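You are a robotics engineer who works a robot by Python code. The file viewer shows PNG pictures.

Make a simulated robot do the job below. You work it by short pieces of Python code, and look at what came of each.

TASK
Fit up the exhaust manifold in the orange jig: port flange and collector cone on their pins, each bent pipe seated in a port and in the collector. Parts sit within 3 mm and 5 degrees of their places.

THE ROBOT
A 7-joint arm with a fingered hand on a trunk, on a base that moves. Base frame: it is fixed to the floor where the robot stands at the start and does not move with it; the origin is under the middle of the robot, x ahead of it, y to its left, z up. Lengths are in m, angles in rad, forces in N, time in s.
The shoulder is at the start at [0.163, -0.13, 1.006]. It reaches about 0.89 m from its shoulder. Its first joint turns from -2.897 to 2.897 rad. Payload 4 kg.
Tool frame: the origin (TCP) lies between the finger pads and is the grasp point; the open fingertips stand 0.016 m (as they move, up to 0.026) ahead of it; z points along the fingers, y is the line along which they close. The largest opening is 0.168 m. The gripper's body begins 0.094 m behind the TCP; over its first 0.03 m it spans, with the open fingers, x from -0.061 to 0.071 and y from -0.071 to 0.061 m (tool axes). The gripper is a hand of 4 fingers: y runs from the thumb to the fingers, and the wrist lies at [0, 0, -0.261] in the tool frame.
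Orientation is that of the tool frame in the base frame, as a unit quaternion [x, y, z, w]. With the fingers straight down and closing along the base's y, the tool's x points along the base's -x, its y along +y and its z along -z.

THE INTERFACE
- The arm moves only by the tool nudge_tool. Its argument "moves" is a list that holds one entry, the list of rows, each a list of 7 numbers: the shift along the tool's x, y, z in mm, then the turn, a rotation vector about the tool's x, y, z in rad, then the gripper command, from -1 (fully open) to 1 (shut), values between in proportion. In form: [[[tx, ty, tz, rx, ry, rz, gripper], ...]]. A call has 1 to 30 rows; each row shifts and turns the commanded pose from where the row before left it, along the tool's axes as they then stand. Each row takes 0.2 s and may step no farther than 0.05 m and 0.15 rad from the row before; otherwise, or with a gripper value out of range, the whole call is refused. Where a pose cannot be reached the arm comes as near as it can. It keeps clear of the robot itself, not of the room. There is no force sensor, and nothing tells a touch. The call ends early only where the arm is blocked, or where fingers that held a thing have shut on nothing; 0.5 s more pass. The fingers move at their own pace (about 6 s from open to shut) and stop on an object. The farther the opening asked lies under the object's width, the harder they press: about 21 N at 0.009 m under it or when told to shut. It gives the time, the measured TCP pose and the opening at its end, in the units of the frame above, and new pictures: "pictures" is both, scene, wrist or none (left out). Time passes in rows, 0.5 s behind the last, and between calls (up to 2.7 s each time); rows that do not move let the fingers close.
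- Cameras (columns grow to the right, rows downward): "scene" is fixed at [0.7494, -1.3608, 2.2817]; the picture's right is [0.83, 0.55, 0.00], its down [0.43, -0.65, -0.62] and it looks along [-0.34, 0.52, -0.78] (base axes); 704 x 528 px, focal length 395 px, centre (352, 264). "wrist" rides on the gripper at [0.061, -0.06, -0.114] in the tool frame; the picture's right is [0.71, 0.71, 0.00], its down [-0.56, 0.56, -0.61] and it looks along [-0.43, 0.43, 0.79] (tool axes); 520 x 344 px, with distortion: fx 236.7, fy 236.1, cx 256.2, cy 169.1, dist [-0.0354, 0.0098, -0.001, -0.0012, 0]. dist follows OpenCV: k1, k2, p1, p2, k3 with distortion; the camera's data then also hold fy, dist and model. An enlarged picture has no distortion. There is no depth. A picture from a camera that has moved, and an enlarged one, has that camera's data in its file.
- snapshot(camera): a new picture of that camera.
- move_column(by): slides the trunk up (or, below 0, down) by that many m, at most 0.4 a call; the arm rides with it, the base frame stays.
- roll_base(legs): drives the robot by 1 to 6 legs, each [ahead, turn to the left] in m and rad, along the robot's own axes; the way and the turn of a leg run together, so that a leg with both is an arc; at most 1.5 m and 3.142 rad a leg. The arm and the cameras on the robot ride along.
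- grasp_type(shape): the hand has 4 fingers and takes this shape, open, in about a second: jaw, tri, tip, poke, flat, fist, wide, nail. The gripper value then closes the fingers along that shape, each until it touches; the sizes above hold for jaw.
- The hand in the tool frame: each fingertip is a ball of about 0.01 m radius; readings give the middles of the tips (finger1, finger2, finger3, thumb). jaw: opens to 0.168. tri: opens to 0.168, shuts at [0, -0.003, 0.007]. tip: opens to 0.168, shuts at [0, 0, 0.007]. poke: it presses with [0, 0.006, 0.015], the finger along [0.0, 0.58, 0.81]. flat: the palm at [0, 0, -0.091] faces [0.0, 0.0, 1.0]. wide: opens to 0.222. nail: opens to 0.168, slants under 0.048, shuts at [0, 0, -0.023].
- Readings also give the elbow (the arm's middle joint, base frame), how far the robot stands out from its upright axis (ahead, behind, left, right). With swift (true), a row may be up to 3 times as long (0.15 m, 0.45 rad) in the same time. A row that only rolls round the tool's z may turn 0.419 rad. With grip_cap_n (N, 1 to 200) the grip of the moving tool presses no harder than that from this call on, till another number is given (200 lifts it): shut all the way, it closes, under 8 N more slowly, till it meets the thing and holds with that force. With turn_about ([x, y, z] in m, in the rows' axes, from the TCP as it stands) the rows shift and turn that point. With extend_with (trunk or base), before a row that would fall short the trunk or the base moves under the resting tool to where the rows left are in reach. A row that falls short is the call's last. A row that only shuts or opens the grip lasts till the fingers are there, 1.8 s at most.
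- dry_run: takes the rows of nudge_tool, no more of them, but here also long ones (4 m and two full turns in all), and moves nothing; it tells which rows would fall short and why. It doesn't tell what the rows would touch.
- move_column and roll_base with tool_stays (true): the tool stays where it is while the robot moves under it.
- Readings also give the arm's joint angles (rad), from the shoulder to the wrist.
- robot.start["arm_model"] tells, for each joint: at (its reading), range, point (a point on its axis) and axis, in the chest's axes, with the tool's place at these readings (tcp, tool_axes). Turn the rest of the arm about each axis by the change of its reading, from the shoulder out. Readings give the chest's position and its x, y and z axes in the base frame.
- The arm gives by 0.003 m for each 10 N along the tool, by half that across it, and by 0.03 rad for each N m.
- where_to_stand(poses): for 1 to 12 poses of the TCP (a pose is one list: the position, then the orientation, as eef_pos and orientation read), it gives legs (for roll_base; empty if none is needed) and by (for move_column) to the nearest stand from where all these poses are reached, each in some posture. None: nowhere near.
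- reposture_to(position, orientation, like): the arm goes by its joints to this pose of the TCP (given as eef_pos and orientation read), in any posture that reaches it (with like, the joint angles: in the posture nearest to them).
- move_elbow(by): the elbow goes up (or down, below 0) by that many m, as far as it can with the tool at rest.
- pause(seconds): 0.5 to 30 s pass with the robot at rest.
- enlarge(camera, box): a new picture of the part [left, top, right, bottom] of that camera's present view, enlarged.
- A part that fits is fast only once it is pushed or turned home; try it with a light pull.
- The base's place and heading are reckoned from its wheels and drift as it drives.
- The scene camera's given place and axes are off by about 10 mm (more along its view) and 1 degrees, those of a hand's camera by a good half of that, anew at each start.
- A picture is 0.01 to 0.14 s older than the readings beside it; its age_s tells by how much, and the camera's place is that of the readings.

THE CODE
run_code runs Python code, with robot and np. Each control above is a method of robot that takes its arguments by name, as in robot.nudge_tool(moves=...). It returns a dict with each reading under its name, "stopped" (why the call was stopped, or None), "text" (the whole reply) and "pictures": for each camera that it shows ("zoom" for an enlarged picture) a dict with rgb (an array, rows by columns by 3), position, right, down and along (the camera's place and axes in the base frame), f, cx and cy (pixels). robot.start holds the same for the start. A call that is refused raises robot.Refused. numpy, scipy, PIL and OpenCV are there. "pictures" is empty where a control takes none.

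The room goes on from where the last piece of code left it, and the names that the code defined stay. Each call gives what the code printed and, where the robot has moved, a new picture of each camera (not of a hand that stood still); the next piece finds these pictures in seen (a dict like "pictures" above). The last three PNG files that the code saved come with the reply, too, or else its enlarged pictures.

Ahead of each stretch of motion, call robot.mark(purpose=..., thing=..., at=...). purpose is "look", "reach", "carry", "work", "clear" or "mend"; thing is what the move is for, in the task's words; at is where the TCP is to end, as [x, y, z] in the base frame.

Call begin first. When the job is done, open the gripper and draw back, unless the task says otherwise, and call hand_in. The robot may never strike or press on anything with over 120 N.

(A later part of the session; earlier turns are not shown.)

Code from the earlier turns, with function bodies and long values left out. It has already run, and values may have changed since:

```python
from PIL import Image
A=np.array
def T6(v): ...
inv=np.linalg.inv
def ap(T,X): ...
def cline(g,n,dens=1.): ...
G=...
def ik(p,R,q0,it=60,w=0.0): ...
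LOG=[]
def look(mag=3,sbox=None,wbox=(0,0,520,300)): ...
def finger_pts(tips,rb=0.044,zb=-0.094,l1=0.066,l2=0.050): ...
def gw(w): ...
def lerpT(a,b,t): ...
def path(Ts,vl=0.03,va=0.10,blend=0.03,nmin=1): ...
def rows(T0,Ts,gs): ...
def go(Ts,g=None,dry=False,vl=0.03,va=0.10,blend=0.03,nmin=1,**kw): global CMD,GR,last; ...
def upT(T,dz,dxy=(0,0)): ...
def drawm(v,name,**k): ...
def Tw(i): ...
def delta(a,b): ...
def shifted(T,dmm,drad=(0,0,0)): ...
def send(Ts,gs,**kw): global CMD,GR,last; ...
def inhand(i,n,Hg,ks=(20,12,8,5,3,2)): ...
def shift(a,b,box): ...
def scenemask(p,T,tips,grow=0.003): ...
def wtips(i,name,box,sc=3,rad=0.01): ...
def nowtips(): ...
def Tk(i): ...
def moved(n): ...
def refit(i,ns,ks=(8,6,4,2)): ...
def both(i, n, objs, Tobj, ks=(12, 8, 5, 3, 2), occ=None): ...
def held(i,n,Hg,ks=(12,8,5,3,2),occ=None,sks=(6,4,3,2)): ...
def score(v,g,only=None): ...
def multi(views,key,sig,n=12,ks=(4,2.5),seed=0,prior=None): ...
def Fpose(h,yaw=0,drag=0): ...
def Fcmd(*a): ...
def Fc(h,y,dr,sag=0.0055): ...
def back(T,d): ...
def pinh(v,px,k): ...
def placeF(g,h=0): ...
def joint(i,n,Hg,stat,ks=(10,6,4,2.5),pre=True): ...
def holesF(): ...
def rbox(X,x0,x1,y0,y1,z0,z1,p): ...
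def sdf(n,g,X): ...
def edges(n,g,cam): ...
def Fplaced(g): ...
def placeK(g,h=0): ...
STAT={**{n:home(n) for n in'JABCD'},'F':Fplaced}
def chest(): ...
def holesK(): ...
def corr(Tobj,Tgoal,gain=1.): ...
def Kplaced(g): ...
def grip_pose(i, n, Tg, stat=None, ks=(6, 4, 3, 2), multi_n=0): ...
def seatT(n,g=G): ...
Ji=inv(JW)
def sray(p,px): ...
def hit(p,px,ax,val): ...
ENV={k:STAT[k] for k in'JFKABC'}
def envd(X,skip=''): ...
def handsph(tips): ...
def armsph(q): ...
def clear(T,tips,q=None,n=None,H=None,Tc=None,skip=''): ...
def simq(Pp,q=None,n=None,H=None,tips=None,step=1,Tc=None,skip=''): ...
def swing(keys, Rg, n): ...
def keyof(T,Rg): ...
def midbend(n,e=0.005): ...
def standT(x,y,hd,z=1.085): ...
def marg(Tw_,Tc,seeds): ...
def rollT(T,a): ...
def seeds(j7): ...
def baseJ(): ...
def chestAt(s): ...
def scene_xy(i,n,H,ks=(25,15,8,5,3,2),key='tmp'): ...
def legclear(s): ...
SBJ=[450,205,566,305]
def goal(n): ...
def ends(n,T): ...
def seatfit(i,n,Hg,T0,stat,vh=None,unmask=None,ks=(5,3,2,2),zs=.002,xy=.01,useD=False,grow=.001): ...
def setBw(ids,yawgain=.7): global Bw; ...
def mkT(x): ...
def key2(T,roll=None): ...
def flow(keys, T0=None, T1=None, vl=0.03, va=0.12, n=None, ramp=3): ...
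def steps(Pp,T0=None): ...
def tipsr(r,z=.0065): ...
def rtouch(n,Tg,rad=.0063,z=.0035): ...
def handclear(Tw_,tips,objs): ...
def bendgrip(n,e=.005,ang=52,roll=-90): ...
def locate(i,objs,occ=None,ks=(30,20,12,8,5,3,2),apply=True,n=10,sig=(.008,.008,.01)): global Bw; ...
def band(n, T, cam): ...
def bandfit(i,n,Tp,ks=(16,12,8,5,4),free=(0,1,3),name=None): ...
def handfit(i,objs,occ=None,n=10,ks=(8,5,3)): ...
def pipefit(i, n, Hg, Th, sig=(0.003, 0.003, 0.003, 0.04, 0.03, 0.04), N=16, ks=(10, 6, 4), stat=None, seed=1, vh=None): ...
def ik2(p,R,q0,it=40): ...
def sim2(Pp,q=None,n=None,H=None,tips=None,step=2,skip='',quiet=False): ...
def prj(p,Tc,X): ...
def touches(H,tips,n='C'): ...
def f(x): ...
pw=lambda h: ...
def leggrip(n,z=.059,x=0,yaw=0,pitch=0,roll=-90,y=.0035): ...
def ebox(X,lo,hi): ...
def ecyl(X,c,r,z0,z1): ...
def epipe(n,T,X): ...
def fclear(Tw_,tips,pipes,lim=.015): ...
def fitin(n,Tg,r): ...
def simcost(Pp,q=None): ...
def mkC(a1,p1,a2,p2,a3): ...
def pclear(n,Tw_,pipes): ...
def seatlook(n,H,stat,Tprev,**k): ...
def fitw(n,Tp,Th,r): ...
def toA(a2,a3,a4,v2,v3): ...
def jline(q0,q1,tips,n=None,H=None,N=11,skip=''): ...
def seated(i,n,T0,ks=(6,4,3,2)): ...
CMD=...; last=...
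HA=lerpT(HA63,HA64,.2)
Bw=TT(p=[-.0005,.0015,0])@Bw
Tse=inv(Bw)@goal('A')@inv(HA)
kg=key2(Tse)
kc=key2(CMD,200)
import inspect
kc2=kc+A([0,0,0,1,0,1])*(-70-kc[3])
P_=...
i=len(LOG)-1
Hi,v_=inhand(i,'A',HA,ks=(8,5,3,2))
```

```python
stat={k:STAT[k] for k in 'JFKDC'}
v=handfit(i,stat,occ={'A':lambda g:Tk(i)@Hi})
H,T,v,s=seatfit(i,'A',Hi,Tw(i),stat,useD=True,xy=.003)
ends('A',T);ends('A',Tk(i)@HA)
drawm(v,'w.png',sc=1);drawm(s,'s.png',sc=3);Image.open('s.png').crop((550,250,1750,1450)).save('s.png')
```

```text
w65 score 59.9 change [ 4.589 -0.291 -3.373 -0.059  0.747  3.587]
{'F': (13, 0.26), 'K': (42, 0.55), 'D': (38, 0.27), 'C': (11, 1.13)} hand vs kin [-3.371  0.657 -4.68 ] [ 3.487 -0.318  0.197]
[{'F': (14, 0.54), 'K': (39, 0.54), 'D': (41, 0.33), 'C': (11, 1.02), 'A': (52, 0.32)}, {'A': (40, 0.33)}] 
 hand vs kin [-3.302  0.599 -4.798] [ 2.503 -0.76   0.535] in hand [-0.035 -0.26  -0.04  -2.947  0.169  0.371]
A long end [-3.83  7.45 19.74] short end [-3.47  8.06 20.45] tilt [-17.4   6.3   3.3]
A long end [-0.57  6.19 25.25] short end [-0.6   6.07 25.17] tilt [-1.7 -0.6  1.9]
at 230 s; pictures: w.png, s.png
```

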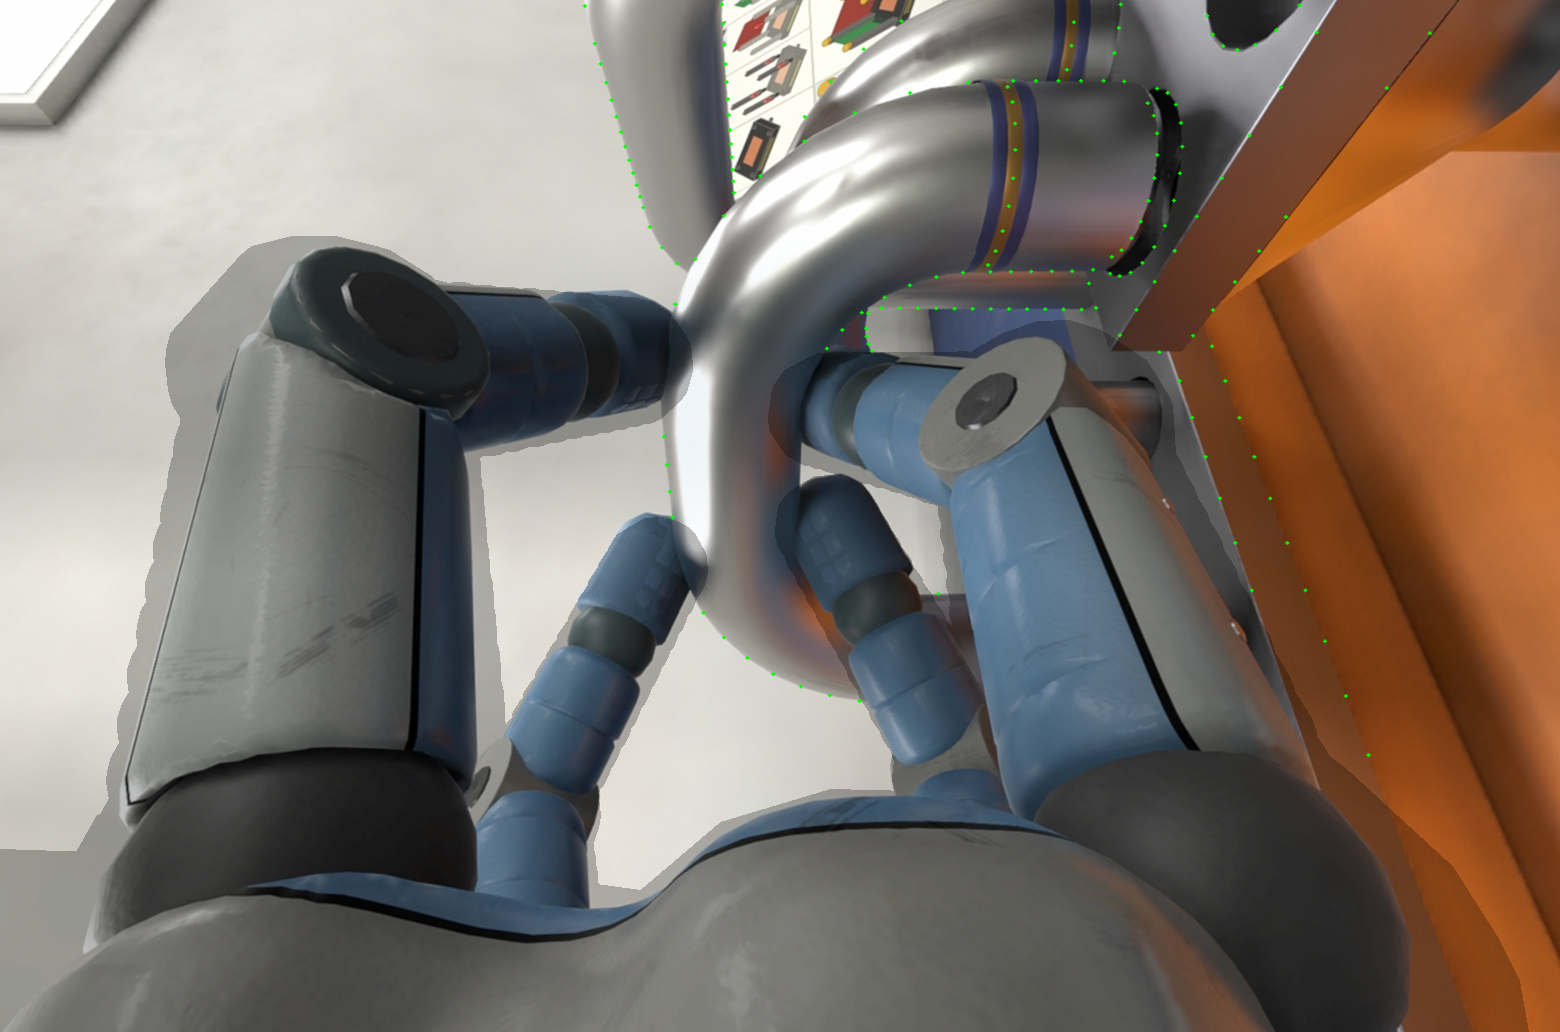

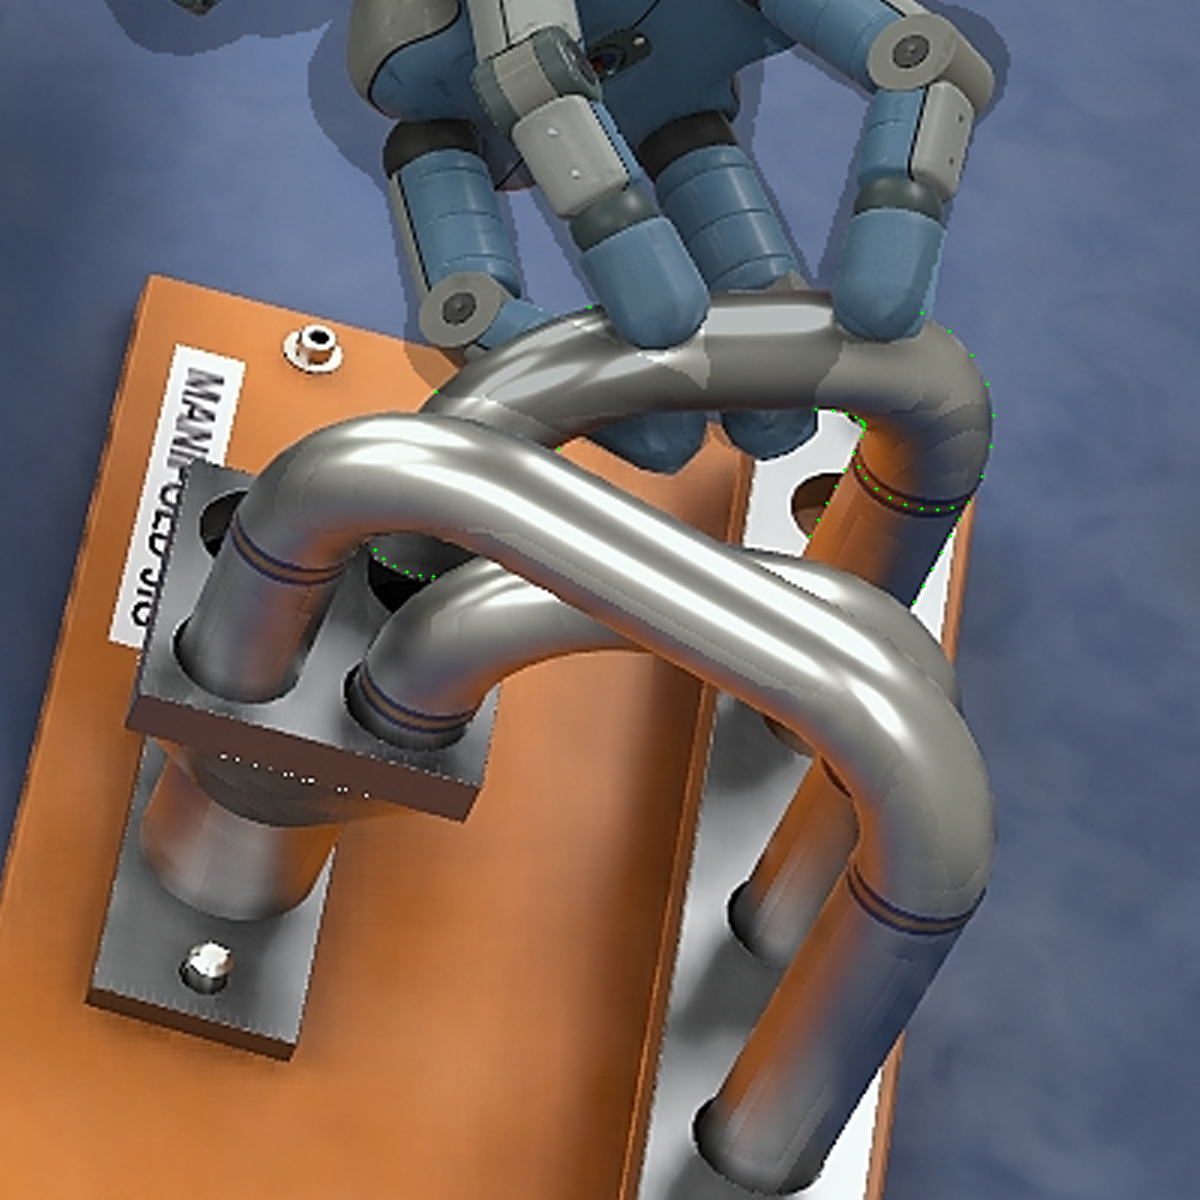

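```python
Tprev=T@inv(H)@inv(Tk(i))
ok=go([corr(T,upT(goal('A'),.0178)),corr(T,upT(goal('A'),.0152))],vl=.005,blend=.002,nmin=5)
i,H,T=seatlook('A',H,stat,Tprev,ks=(7,4,3,2))
```

```text
t 231.3 pos [0.7446, -0.0438, 1.029] err mm [ 0.863 -1.4   -0.185] mrad [-4.896  1.776  1.851] w 0.0393 
 q [-0.913, 1.881, 0.78, 2.058, 1.325, -0.572, -1.176] chest [0.298, 0.0401, 1.0852] 
 tips [[0.018, -0.0003, 0.0108], [0.0006, 0.0192, 0.0056], [-0.0355, 0.0003, 0.0058], [0.0005, -0.0358, 0.007]]
66
[{'F': (15, 0.58), 'K': (34, 0.53), 'D': (43, 0.34), 'C': (9, 0.89), 'A': (51, 0.35)}, {'A': (37, 0.22)}] 
 hand vs kin [-3.387  0.01  -3.392] [2.934 1.136 1.485] in hand [ 0.041  0.589  0.01   5.594 -0.002 -0.482]
A long end [-0.17  0.91 15.29] short end [ 0.15  0.41 15.94] tilt [4.9 5.7 1.9]
A long end [ 0.36  0.54 13.95] short end [ 0.61  0.49 14.46] tilt [-2.1  4.4  1.5]
at 231 s; pictures: scene, wrist, w.png, s.png
```

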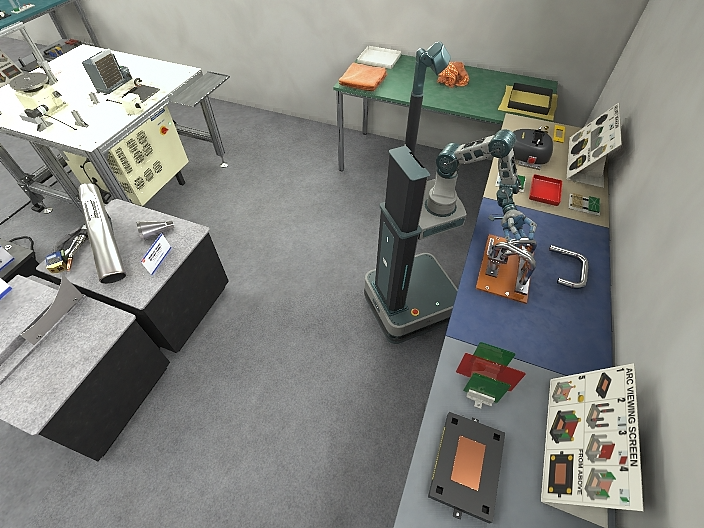

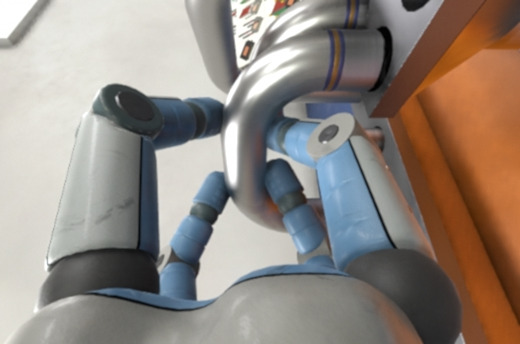

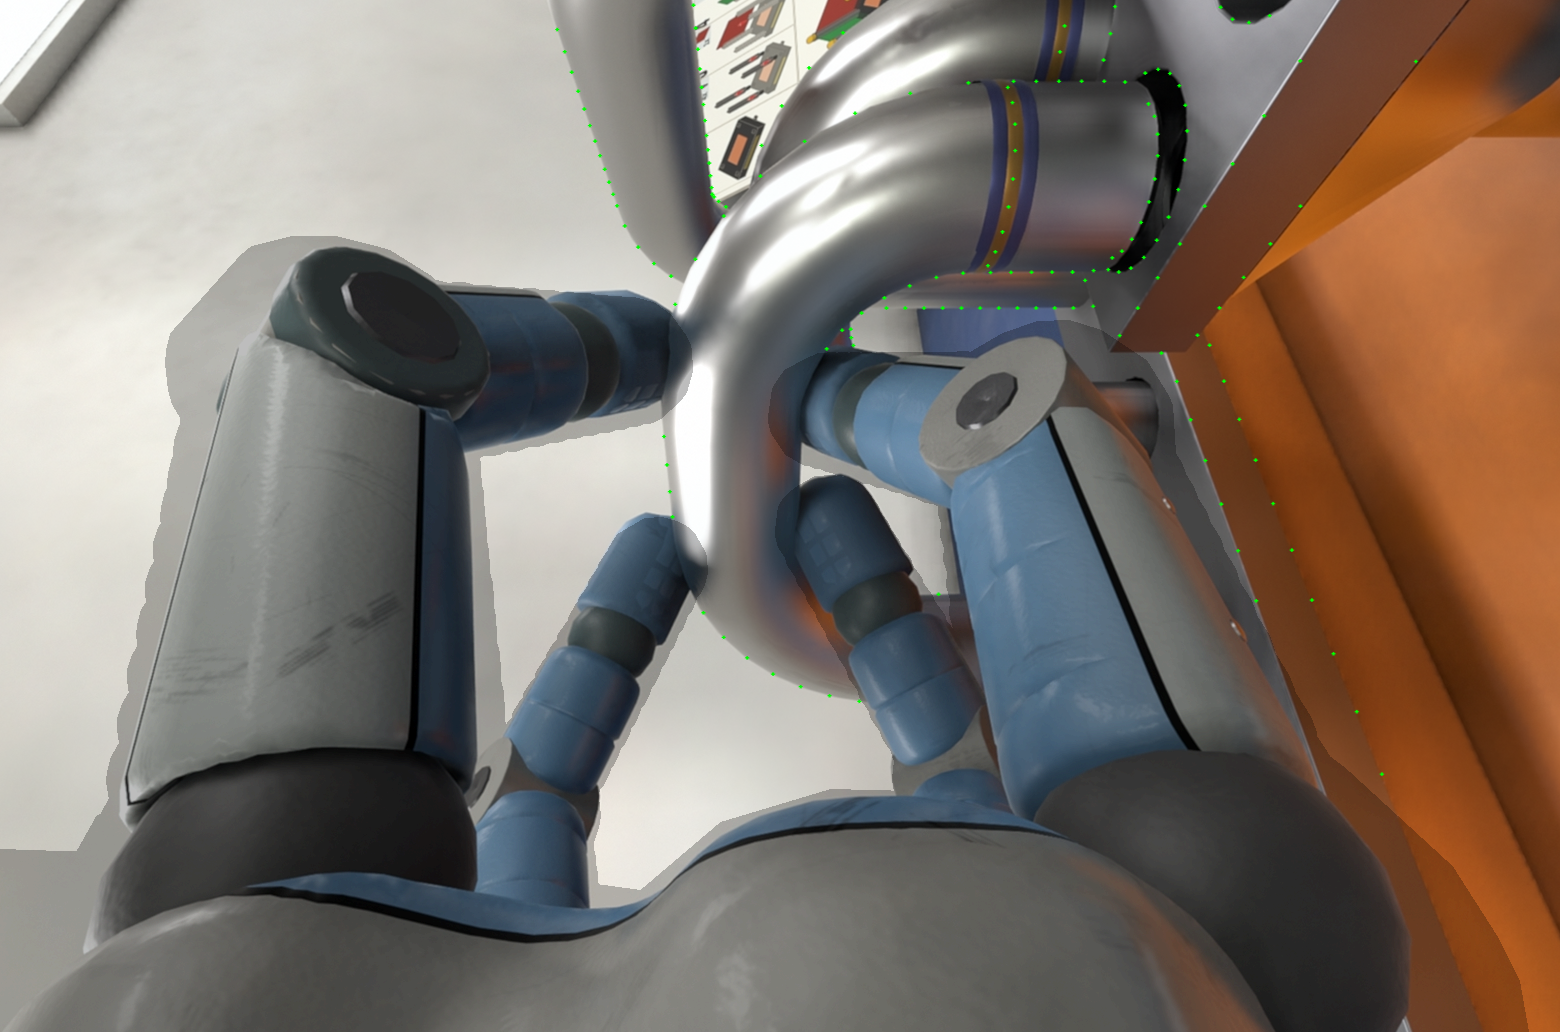

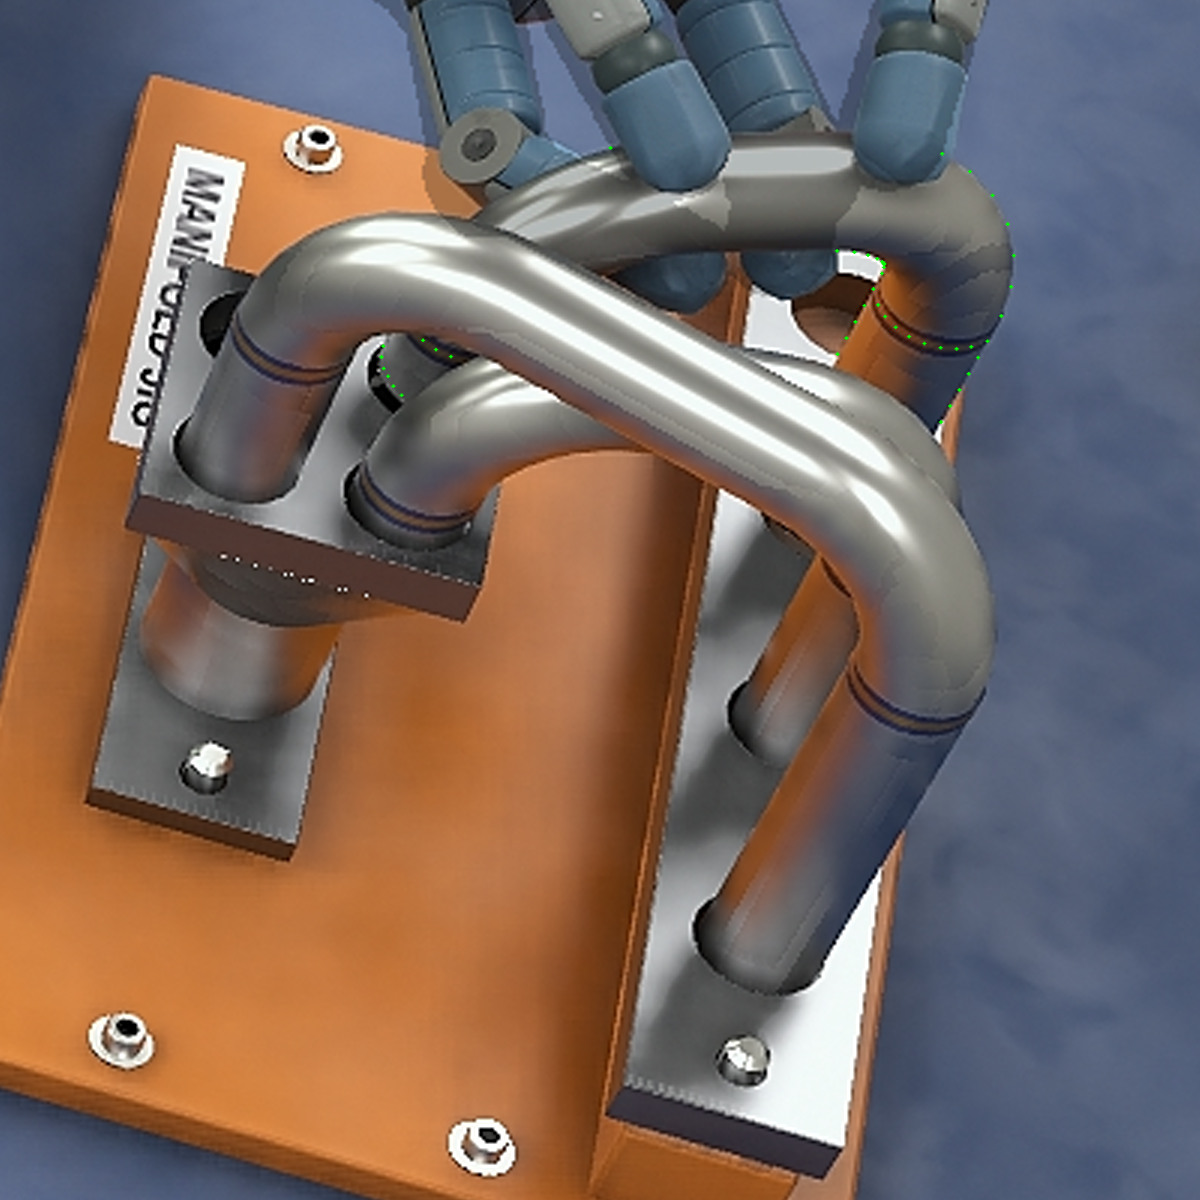

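```python
pp={k:STAT[k](G) for k in 'CD'}
print(fclear(goal('A')@inv(H),last['fingertips'],pp), {k:G[k] for k in G if not(k[0] in 'wh' and k[1:].isdigit()) and np.ndim(G[k])==0})
```

```text
{'K': (13.3, '0.22')} {'fp': 0.143, 'rh': 0.03982274829390829, 'ph': 0.01177786677700533, 'pin1': 0.02, 'pin2': 0.0144, 'pr': 0.004949380840978408, 'cx': -0.125, 'cy': -0.03, 'cp': 0.042, 'rw': 0.02, 'rl': 0.16, 'sh': 0.018420606977040257, 'sr': 0.0024938461266610515, 'fw': 0.025, 'fl': 0.158, 'ft': 0.013355027576398573, 'pp': 0.07, 'hr': 0.014919698084241408, 'phr': 0.00564069819847245, 'cw': 0.025, 'cl': 0.055, 'ct': 0.007372867776824265, 'tw': 0.04, 'ch': 0.09766419566683256, 'tt': 0.013316989729605504, 'hp': 0.02, 'khr': 0.014817072380765538, 'r': 0.014, 're': 0.011984690491832822, 'R': 0.042, 'dl': 0.05609764167742564, 'spA': 0.11423659658795861, 'spB': 0.18506755523321747, 'spC': 0.10606601717798211, 'spD': 0.1550806241927082, 'LA': 0.07788810373388358, 'LC': 0.07772121138815857, 'LB': 0.11498424773611399, 'LD': 0.11482907673517755, 'px0': -0.175, 'py1': 0.17, 'px1': 0.04, 'py0': -0.17, 'lx0': -0.16415728437383584, 'ly1': 0.14517727142601575, 'lx1': -0.14587384002961948, 'ly0': 0.03482607620694519, 'sx0': -0.13, 'sy1': 0.155, 'sx1': -0.045, 'sy0': -0.155, 'chf': 0.003, 'wo': 0.0, 'rho': 0.002, 'lz': 0.011930723132026639, 'wz': 0.012937737823518954, 'wr': 0.007535585474270088, 'zF': 0.0398, 'zK': 0.01177786677700533}
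at 231 s; pictures: none, as the robot has not moved
```

```python
Tprev=T@inv(H)@inv(Tk(i))
Tm=T@T6(A([0,-.0002,0,-.002,0,0]))
ok=go([corr(Tm,upT(goal('A'),.0135)),corr(Tm,upT(goal('A'),-.001))],vl=.004,blend=.001,nmin=7)
i,H2,T2=seatlook('A',H,stat,Tprev,ks=(7,4,3,2))
```

```text
t 233.2 pos [0.7433, -0.0433, 1.0124] err mm [-0.185 -0.414 -0.165] mrad [-3.953  0.675  4.857] w 0.0393 
 q [-0.923, 1.887, 0.846, 2.039, 1.358, -0.581, -1.114] chest [0.298, 0.0402, 1.0852] 
 tips [[0.018, -0.0003, 0.0108], [0.0006, 0.0192, 0.0056], [-0.0355, 0.0003, 0.0058], [0.0005, -0.0358, 0.007]]
67
[{'F': (7, 0.53), 'K': (27, 0.6), 'D': (40, 0.29), 'C': (9, 0.5), 'A': (36, 0.28)}, {'A': (29, 0.13)}] 
 hand vs kin [-3.723  1.625 -3.684] [ 2.921 -0.31   3.158] in hand [ 0.05  -0.289  0.112 -1.297  0.262 -0.532]
A long end [-0.34  1.41  0.24] short end [-0.41  0.95  0.1 ] tilt [ 0.4 -1.3  3.9]
A long end [-1.19  0.24  0.35] short end [-1.21 -0.22  0.3 ] tilt [ 2.6 -0.4  2.7]
at 233 s; pictures: scene, wrist, w.png, s.png
```

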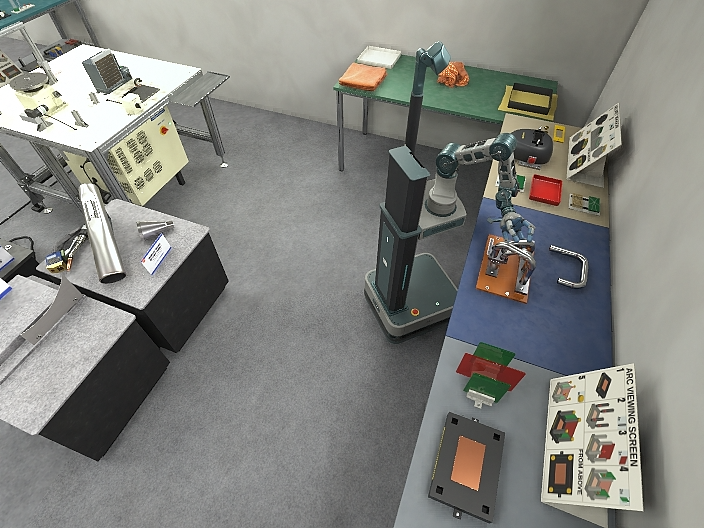

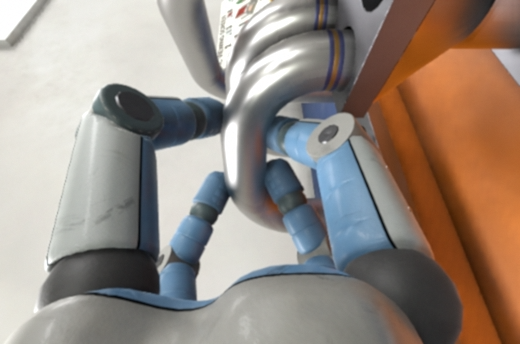

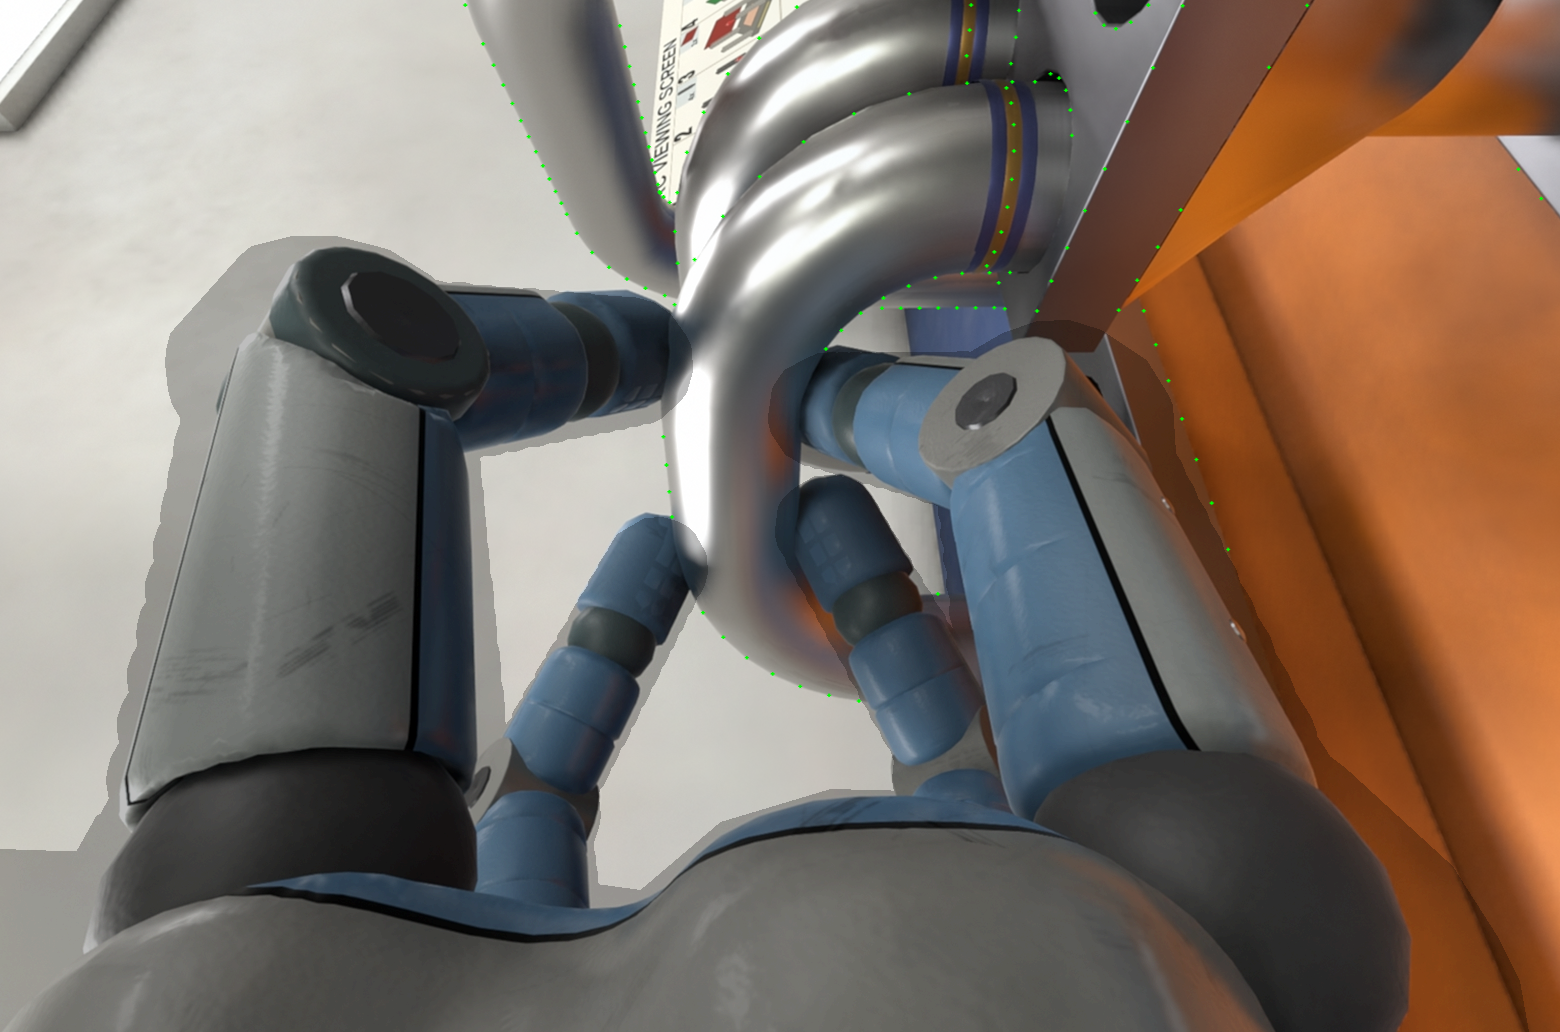

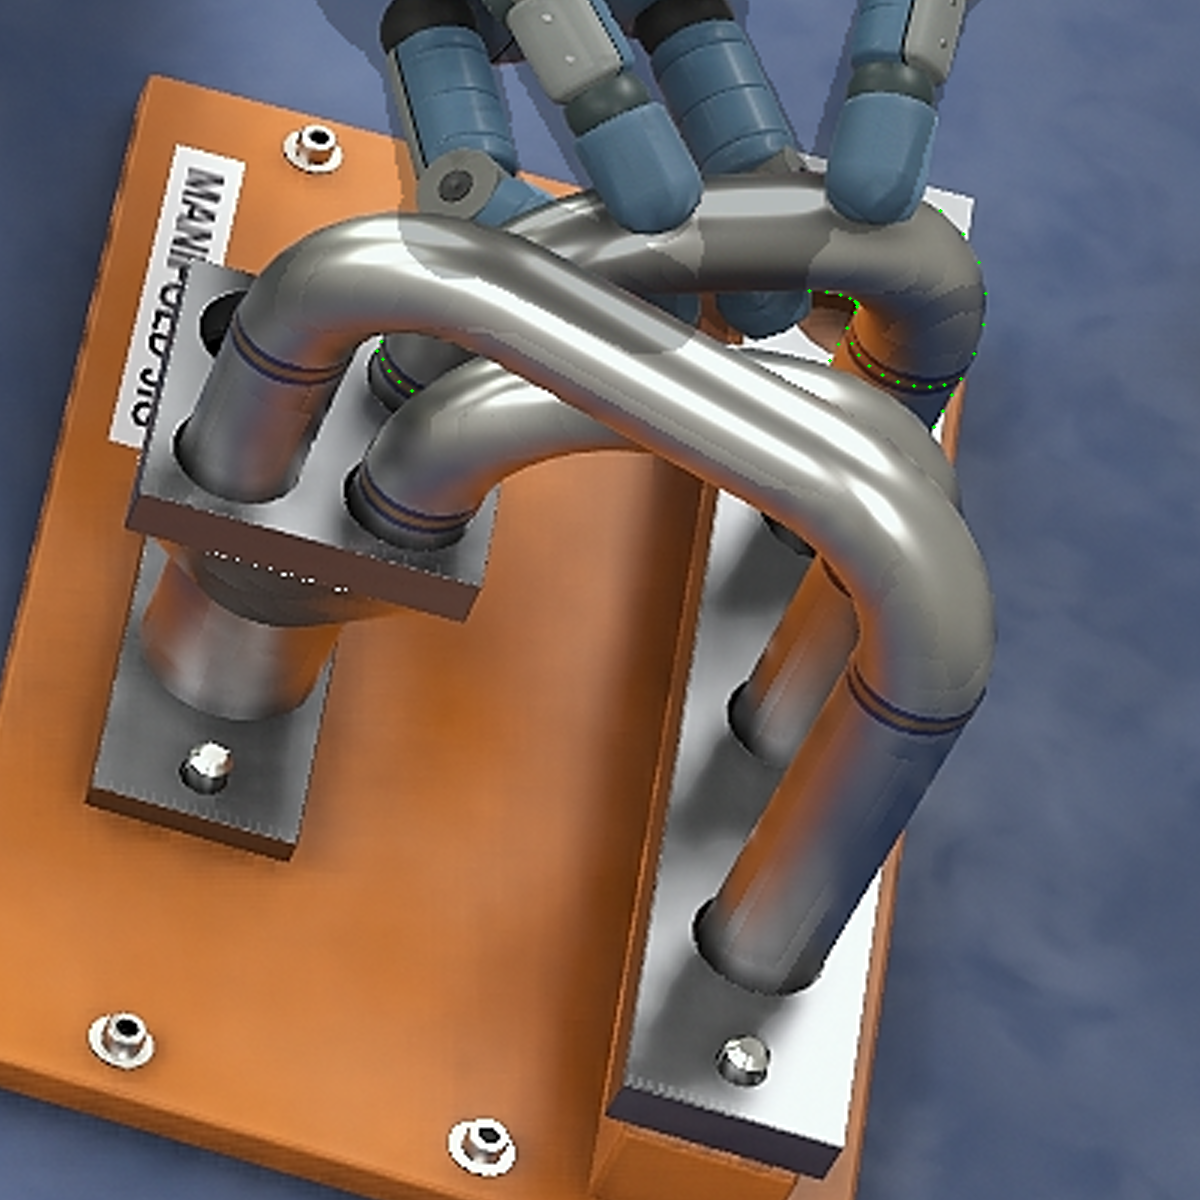

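```python
Th=T2@inv(H2);print(inv(H2)[:3,3]*1000);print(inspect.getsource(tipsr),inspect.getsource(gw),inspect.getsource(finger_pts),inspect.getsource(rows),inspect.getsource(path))
def shf(T,d): 
    X=T.copy();X[:3,3]+=T2[:3,:3]@A(d);return X
for r in (.037,.038,.039,.040):
    best=[]
    for dx in np.arange(-2,5,.5):
        for dz in np.arange(0,7,.5):
            e=fitw('A',T2,shf(Th,[dx/1000,0,dz/1000]),r);best.append((e.min(),dx,dz,e))
    best.sort(key=lambda x:-x[0]);b=best[0];print(r,b,fclear(shf(Th,[b[1]/1000,0,b[2]/1000]),tipsr(r),pp))
L=finger_pts(last['fingertips']);c=A([a for a,b in L]).reshape(4,32,3)[:,16:30];print([((epipe('A',T2,ap(Th,c[k]))-.0098).min()*1000).round(2) for k in range(4)])
```

```text
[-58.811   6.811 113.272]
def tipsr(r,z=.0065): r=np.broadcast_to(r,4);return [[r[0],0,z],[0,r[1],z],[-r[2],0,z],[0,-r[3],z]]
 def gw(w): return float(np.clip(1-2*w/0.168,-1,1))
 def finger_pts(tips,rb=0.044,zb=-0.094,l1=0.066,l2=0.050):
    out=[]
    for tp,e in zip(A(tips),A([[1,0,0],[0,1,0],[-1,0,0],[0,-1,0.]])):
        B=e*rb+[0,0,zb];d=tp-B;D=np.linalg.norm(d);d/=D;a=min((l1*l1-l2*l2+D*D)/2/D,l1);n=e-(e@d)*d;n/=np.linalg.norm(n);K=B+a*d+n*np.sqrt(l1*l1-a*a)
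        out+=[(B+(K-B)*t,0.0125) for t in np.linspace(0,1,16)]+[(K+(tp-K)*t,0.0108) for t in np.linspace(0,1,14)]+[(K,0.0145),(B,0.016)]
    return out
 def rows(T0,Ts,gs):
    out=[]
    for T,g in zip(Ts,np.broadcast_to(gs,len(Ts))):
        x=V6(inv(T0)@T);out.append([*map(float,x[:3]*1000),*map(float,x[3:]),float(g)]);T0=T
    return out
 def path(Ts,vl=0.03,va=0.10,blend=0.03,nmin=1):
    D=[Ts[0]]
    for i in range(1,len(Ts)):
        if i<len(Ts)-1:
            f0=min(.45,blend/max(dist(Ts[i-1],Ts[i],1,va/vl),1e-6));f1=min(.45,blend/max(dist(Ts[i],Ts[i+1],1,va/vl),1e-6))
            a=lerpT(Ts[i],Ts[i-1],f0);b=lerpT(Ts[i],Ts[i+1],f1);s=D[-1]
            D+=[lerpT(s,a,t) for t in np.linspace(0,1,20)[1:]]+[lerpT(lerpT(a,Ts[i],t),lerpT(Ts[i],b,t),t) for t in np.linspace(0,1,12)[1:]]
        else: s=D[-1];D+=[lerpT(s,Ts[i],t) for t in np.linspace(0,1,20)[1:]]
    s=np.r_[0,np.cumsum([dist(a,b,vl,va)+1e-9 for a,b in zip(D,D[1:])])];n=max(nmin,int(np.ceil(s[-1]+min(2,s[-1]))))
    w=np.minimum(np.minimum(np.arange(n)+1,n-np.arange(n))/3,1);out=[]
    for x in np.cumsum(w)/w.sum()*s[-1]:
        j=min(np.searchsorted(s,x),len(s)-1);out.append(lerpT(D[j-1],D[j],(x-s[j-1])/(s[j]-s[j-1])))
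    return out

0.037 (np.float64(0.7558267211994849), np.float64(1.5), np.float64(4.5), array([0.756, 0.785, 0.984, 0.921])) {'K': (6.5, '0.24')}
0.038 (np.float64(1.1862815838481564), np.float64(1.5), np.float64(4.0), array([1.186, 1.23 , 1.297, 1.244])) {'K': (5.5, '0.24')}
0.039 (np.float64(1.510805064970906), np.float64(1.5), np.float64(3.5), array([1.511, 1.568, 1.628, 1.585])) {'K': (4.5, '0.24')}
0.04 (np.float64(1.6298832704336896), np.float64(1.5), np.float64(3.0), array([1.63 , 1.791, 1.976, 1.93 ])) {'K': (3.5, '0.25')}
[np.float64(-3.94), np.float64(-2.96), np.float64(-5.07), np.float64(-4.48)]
at 233 s; pictures: none, as the robot has not moved
```

```python
print(ap(Ji,STAT['B'](G)[:3,3]),key2(leggrip('B',z=G['LB']+.042,x=-.078,roll=90,y=.0068)))
```

```text
[0.107 0.184 0.014] [  -0.852    0.219   -0.7   -100.68    90.      90.   ]
at 233 s; pictures: none, as the robot has not moved
```

```python
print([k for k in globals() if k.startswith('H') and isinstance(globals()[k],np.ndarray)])
for k in [k for k in globals() if k.startswith('H') and isinstance(globals()[k],np.ndarray) and globals()[k].shape==(4,4)]: print(k,inv(globals()[k])[:3,3]*1000)
for j,d in enumerate(LOG):
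    if j>=25 and 'r' in d: print(j,round(d['r'].get('time',0),0) if 'time' in d['r'] else '',ap(Ji,Tk(j)[:3,3]).round(3),(Ji@Tk(j))[:3,2].round(2),(np.linalg.norm(A(d['r']['fingertips'])[:,:2],axis=1)*1000).round(1))
print(robot.start['arm_model'])
```

```text
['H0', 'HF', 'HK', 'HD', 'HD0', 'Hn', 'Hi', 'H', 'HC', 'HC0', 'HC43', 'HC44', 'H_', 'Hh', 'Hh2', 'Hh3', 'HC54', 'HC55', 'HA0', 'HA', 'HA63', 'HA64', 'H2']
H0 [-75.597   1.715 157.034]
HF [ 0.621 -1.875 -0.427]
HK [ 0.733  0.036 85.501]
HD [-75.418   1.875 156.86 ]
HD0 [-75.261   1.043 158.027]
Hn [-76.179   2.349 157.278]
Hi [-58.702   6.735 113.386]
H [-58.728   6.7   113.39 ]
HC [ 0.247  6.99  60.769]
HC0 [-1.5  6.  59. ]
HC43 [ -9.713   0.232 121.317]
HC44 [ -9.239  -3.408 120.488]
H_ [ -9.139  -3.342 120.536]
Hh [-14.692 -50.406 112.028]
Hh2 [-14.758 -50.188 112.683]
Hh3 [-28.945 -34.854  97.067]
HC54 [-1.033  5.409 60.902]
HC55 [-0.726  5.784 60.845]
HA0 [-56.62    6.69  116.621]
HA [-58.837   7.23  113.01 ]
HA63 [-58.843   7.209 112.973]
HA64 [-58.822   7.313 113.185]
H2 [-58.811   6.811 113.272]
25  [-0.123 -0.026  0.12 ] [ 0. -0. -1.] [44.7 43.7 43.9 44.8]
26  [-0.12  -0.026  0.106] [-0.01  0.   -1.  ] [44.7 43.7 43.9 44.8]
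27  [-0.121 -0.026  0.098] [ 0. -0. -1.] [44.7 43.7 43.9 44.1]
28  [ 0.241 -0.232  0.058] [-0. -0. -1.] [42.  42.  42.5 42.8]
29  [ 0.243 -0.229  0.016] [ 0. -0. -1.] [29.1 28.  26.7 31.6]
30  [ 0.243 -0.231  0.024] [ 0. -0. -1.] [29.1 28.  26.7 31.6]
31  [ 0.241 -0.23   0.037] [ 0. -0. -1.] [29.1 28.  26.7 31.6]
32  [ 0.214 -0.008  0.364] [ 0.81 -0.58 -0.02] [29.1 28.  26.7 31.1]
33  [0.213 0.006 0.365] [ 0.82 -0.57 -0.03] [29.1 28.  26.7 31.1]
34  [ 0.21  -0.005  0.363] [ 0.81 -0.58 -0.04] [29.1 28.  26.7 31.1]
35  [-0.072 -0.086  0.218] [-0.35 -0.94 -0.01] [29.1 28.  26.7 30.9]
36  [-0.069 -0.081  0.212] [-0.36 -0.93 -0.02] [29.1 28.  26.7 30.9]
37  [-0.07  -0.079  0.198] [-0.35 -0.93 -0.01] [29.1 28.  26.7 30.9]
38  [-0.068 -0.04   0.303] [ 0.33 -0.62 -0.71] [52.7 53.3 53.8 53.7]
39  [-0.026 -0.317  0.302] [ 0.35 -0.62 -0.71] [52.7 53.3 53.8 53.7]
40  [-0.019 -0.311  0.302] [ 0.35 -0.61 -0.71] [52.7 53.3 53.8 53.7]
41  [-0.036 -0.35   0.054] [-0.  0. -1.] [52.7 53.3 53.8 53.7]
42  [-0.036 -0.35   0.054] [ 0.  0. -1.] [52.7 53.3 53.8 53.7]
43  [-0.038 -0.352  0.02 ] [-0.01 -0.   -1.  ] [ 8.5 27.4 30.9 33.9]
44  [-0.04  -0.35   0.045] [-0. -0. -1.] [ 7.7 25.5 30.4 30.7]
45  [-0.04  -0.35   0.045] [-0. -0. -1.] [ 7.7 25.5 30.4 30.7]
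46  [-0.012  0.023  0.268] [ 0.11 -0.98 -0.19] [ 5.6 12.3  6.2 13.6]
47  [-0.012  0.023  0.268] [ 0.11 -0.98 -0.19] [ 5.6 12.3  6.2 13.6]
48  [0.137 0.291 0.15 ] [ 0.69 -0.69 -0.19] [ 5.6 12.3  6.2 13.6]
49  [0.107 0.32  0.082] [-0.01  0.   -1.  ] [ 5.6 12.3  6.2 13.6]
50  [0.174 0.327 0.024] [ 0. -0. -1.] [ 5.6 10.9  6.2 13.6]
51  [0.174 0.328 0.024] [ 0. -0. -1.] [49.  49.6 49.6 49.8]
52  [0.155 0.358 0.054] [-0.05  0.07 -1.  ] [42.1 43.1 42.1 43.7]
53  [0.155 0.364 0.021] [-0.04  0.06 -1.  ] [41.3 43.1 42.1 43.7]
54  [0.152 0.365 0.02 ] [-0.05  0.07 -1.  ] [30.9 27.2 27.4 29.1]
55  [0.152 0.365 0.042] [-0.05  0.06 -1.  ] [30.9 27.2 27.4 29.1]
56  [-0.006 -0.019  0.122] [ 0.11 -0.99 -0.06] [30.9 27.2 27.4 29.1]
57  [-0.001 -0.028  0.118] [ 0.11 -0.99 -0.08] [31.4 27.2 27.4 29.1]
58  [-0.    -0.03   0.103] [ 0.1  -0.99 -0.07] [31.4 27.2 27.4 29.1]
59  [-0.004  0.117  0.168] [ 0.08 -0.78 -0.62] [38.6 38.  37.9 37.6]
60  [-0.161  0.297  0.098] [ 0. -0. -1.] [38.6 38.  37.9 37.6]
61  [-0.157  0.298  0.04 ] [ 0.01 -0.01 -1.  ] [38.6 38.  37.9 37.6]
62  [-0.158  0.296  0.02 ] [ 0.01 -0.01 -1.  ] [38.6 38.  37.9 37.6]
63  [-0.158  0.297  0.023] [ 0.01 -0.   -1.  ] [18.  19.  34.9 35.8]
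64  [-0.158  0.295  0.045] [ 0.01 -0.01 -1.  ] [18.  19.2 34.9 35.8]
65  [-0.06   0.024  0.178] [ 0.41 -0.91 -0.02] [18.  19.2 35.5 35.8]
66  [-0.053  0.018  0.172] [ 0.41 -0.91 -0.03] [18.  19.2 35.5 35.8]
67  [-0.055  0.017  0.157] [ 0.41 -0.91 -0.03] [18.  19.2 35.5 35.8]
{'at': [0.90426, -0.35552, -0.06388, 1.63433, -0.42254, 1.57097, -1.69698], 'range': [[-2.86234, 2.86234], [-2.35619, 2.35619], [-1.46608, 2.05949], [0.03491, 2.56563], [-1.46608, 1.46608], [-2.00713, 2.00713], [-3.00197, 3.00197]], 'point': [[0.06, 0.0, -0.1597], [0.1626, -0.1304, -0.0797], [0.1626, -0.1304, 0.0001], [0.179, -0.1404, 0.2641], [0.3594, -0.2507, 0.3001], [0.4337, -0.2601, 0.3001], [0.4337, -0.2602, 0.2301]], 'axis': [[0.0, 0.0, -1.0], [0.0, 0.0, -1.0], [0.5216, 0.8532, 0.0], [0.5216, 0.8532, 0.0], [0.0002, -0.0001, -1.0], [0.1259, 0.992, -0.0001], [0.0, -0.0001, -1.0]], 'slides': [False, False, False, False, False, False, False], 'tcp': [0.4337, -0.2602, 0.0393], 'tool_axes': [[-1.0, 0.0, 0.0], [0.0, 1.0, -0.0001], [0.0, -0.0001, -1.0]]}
at 233 s; pictures: none, as the robot has not moved
```

```python
STAT['A']=(lambda T:lambda g:T)(T2.copy());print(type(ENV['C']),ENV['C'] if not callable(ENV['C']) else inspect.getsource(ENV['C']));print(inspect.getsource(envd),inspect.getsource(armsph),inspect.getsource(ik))
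```

```text
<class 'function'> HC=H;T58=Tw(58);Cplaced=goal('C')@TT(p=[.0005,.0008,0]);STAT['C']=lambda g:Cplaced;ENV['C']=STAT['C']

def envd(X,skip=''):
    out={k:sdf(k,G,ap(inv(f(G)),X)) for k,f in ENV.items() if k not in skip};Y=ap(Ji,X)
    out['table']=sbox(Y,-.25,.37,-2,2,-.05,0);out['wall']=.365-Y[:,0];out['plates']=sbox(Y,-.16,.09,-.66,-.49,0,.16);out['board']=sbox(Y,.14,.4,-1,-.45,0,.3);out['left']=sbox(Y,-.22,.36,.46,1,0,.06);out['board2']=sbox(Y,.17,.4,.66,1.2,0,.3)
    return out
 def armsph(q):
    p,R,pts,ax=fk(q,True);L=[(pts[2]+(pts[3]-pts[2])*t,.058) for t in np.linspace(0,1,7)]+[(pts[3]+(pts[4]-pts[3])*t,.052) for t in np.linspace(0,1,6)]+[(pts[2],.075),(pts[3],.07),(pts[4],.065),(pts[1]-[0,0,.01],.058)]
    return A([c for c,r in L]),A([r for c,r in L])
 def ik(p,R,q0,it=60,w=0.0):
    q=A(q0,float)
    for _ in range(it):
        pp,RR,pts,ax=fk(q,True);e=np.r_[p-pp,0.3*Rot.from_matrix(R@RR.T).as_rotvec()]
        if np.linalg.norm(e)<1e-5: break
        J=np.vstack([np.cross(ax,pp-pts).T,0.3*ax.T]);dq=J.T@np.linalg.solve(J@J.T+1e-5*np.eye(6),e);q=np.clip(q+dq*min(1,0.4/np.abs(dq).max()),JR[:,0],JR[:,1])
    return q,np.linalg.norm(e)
at 233 s; pictures: none, as the robot has not moved
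```

```python
ENV['A']=STAT['A']
gB=leggrip('B',z=G['LB']+.042,x=-.078,roll=90,y=.006);HB0=inv(gB)
Tpk=inv(Bw)@STAT['B'](G)@gB;TseB=inv(Bw)@goal('B')@gB
kp=key2(Tpk,90);ks_=key2(TseB);print(kp,ks_)
c_=cline(G,'B',2)[0];print('com',c_.mean(0))
Rp=(inv(Bw)@T2)[:3,:3]
Trel=CMD.copy();Trel[:3,3]+=Rp@A([.0015,0,.0040]);Tb=Trel.copy();Tb[:3,3]+=Rp@A([0,.03,0]);kb=key2(Tb);print(kb)
P1=flow([kb,[-.07,.12,.175,-58,82,90],[.06,.17,.17,-32,48,90],[.20,.125,.11,-10,12,90],kp+[0,0,.035,0,0,0]],Tb,vl=.03,va=.12)
steps(P1,Tb);q1=simq([Trel,Tb]+P1,tips=tipsr(.04),step=2)
q2=simq([Tpk],q=q1,tips=tipsr(.04))
P2=flow([kp+[0,0,.02,0,0,0],[.235,.11,.12,-6,15,90],[.15,.15,.23,-20,55,90],[.02,.14,.27,-42,82,90],ks_+[0,.012,.03,0,0,0]],vl=.025,va=.105)
print(len(P2));q3=simq(P2,q=q2,n='B',H=HB0,tips=tipsr(.03),step=2,skip='B')
q4=simq([TseB],q=q3,n='B',H=HB0,tips=tipsr(.03),skip='B')
```

```text
[ 0.259  0.097  0.02  -3.137  0.    90.   ] [ -0.065   0.062   0.197 -51.386  90.     90.   ]
com [-0.083  0.     0.113]
[ -0.065   0.046   0.159 -66.359  88.029  90.303]
20 rows; max 29.8 0.119
0 [-0.052  0.019  0.159] [-0.92  1.88  0.83  2.04  1.35 -0.57 -1.13] 0.0 hand:A -4 arm:left 65
2 [-0.066  0.056  0.162] [-1.02  1.85  0.81  2.1   1.41 -0.47 -1.06] 0.0 hand:A 18 arm:left 59
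4 [-0.07   0.104  0.173] [-1.11  1.81  0.68  2.22  1.35 -0.39 -1.1 ] 0.0 hand:J 54 arm:left 89
6 [-0.054  0.141  0.175] [-1.1   1.79  0.4   2.33  1.05 -0.41 -1.38] 0.0 hand:J 67 arm:left 151
8 [-0.009  0.159  0.173] [-0.97  1.82  0.2   2.27  0.62 -0.29 -1.83] 0.0 hand:J 73 arm:table 153
10 [0.04  0.169 0.171] [-0.82  1.84  0.17  2.09  0.29 -0.01 -2.13] 0.0 hand:J 74 arm:table 128
12 [0.084 0.168 0.166] [-0.64  1.78  0.25  1.85  0.08  0.32 -2.3 ] 0.0 hand:J 72 arm:table 98
14 [0.128 0.155 0.15 ] [-0.4   1.62  0.4   1.57 -0.06  0.65 -2.4 ] 0.0 hand:F 67 arm:table 80
16 [0.173 0.136 0.126] [-0.12  1.34  0.62  1.24 -0.12  0.97 -2.46] 0.0 hand:B 73 arm:left 50
18 [0.22  0.117 0.095] [ 0.23  0.93  0.87  0.88 -0.11  1.26 -2.51] 0.0 hand:B 53 arm:table 80
20 [0.253 0.101 0.062] [ 0.59  0.48  1.12  0.53 -0.05  1.47 -2.54] 0.0 hand:B 23 arm:table 80
21 [0.259 0.097 0.055] [ 0.71  0.32  1.19  0.42 -0.    1.53 -2.55] 0.0 hand:B 20 arm:table 80
0 [0.259 0.097 0.02 ] [ 0.65  0.39  1.23  0.47 -0.    1.44 -2.57] 0.0 hand:table 3 arm:table 80
24
0 [0.258 0.098 0.048] [ 0.61  0.45  1.16  0.5  -0.04  1.46 -2.54] 0.0 hand:table 30 arm:table 80 pipe:table 25 self 204
2 [0.248 0.104 0.086] [ 0.36  0.79  0.99  0.7  -0.16  1.32 -2.5 ] 0.0 hand:wall 60 arm:table 80 pipe:table 46 self 214
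4 [0.23  0.113 0.13 ] [ 0.09  1.14  0.8   0.92 -0.24  1.12 -2.47] 0.0 hand:wall 84 arm:left 74 pipe:F 61 self 228
6 [0.21  0.126 0.167] [-0.18  1.45  0.64  1.13 -0.25  0.87 -2.46] 0.0 hand:F 113 arm:left 58 pipe:F 58 self 241
8 [0.188 0.14  0.197] [-0.42  1.69  0.51  1.33 -0.21  0.61 -2.44] 0.0 hand:F 122 arm:table 80 pipe:F 65 self 252
10 [0.163 0.149 0.221] [-0.64  1.87  0.41  1.53 -0.12  0.33 -2.41] 0.0 hand:A 123 arm:table 98 pipe:A 58 self 260
12 [0.13  0.15  0.241] [-0.82  1.98  0.32  1.72  0.02  0.04 -2.35] 0.0 hand:A 114 arm:table 129 pipe:A 38 self 263
14 [0.09  0.147 0.256] [-0.97  2.01  0.26  1.9   0.25 -0.22 -2.21] 0.0 hand:A 107 arm:table 152 pipe:A 19 self 261
16 [0.045 0.143 0.268] [-1.07  1.96  0.25  2.04  0.59 -0.41 -1.97] 0.0 hand:A 106 arm:table 153 pipe:A 17 self 258
18 [-0.002  0.133  0.267] [-1.13  1.92  0.3   2.16  0.91 -0.52 -1.69] 0.0 hand:A 100 arm:table 162 pipe:A 25 self 254
20 [-0.037  0.105  0.251] [-1.16  1.97  0.41  2.24  1.12 -0.63 -1.45] 0.0 hand:A 72 arm:left 162 pipe:A 15 self 250
22 [-0.061  0.079  0.231] [-1.17  2.04  0.51  2.27  1.23 -0.71 -1.28] 0.0 hand:A 47 arm:left 130 pipe:J 8 self 245
23 [-0.065  0.074  0.227] [-1.18  2.06  0.53  2.27  1.25 -0.73 -1.25] 0.0 hand:A 42 arm:left 124 pipe:J 6 self 245
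0 [-0.065  0.062  0.197] [-1.18  2.1   0.67  2.23  1.32 -0.79 -1.13] 0.0 hand:A 15 arm:left 90 pipe:K -21 self 241
at 233 s; pictures: none, as the robot has not moved
```

```python
robot.mark(purpose='clear',thing='bent pipe (inner left)',at=[float(x) for x in Tb[:3,3]])
TA_seat=T2.copy();HA67=H2.copy();Tprev=T2@inv(H2)@inv(Tk(i));T0_=CMD.copy()
ok=send([lerpT(T0_,Trel,t) for t in (0.01,0.03,.1,.3,.55,.8,.95,1)]+[Trel],gw(.059))
look(sbox=SBJ,wbox=(0,0,520,344));i=len(LOG)-1
statA={k:STAT[k] for k in 'JFKDC'}
Hx,Tx,v,s=seatfit(i,'A',inv(Tprev@Tk(i))@TA_seat,Tprev@Tk(i),statA,useD=True,xy=.003,ks=(7,4,3,2));ends('A',Tx)
print(inv(Hx)[:3,3]*1000,fitw('A',Tx,Tx@inv(Hx),np.linalg.norm(A(last['fingertips'])[:,:2],axis=1)))
drawm(v,'w.png',sc=1);drawm(s,'s.png',sc=3);Image.open('s.png').crop((550,450,1750,1650)).save('s.png')
```

```text
t 235.8 pos [0.7454, -0.0432, 1.0173] err mm [ 0.683 -1.161  0.734] mrad [-1.453  1.427  5.884] w 0.0583 
 q [-0.915, 1.88, 0.831, 2.042, 1.347, -0.578, -1.127] chest [0.298, 0.0401, 1.0852] 
 tips [[0.0402, 0.0008, 0.0072], [-0.0006, 0.0387, 0.0057], [-0.0394, 0.0001, 0.0067], [0.0003, -0.0391, 0.0069]]
[{'K': (18, 0.87), 'D': (33, 0.37), 'C': (30, 0.48), 'A': (54, 0.35)}, {'A': (20, 0.27)}] 
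 hand vs kin [-4.01   1.826 -3.411] [3.275 3.187 1.532] in hand [ 0.259 -0.837 -0.48   5.092 -0.478 -6.649]
A long end [-0.51  1.09 -0.13] short end [-0.46  1.15 -0.03] tilt [ 7.9  0.9 -4.4]
[-57.786   6.638 116.463] [1.075 2.028 1.629 1.438]
at 236 s; pictures: scene, wrist, w.png, s.png
```

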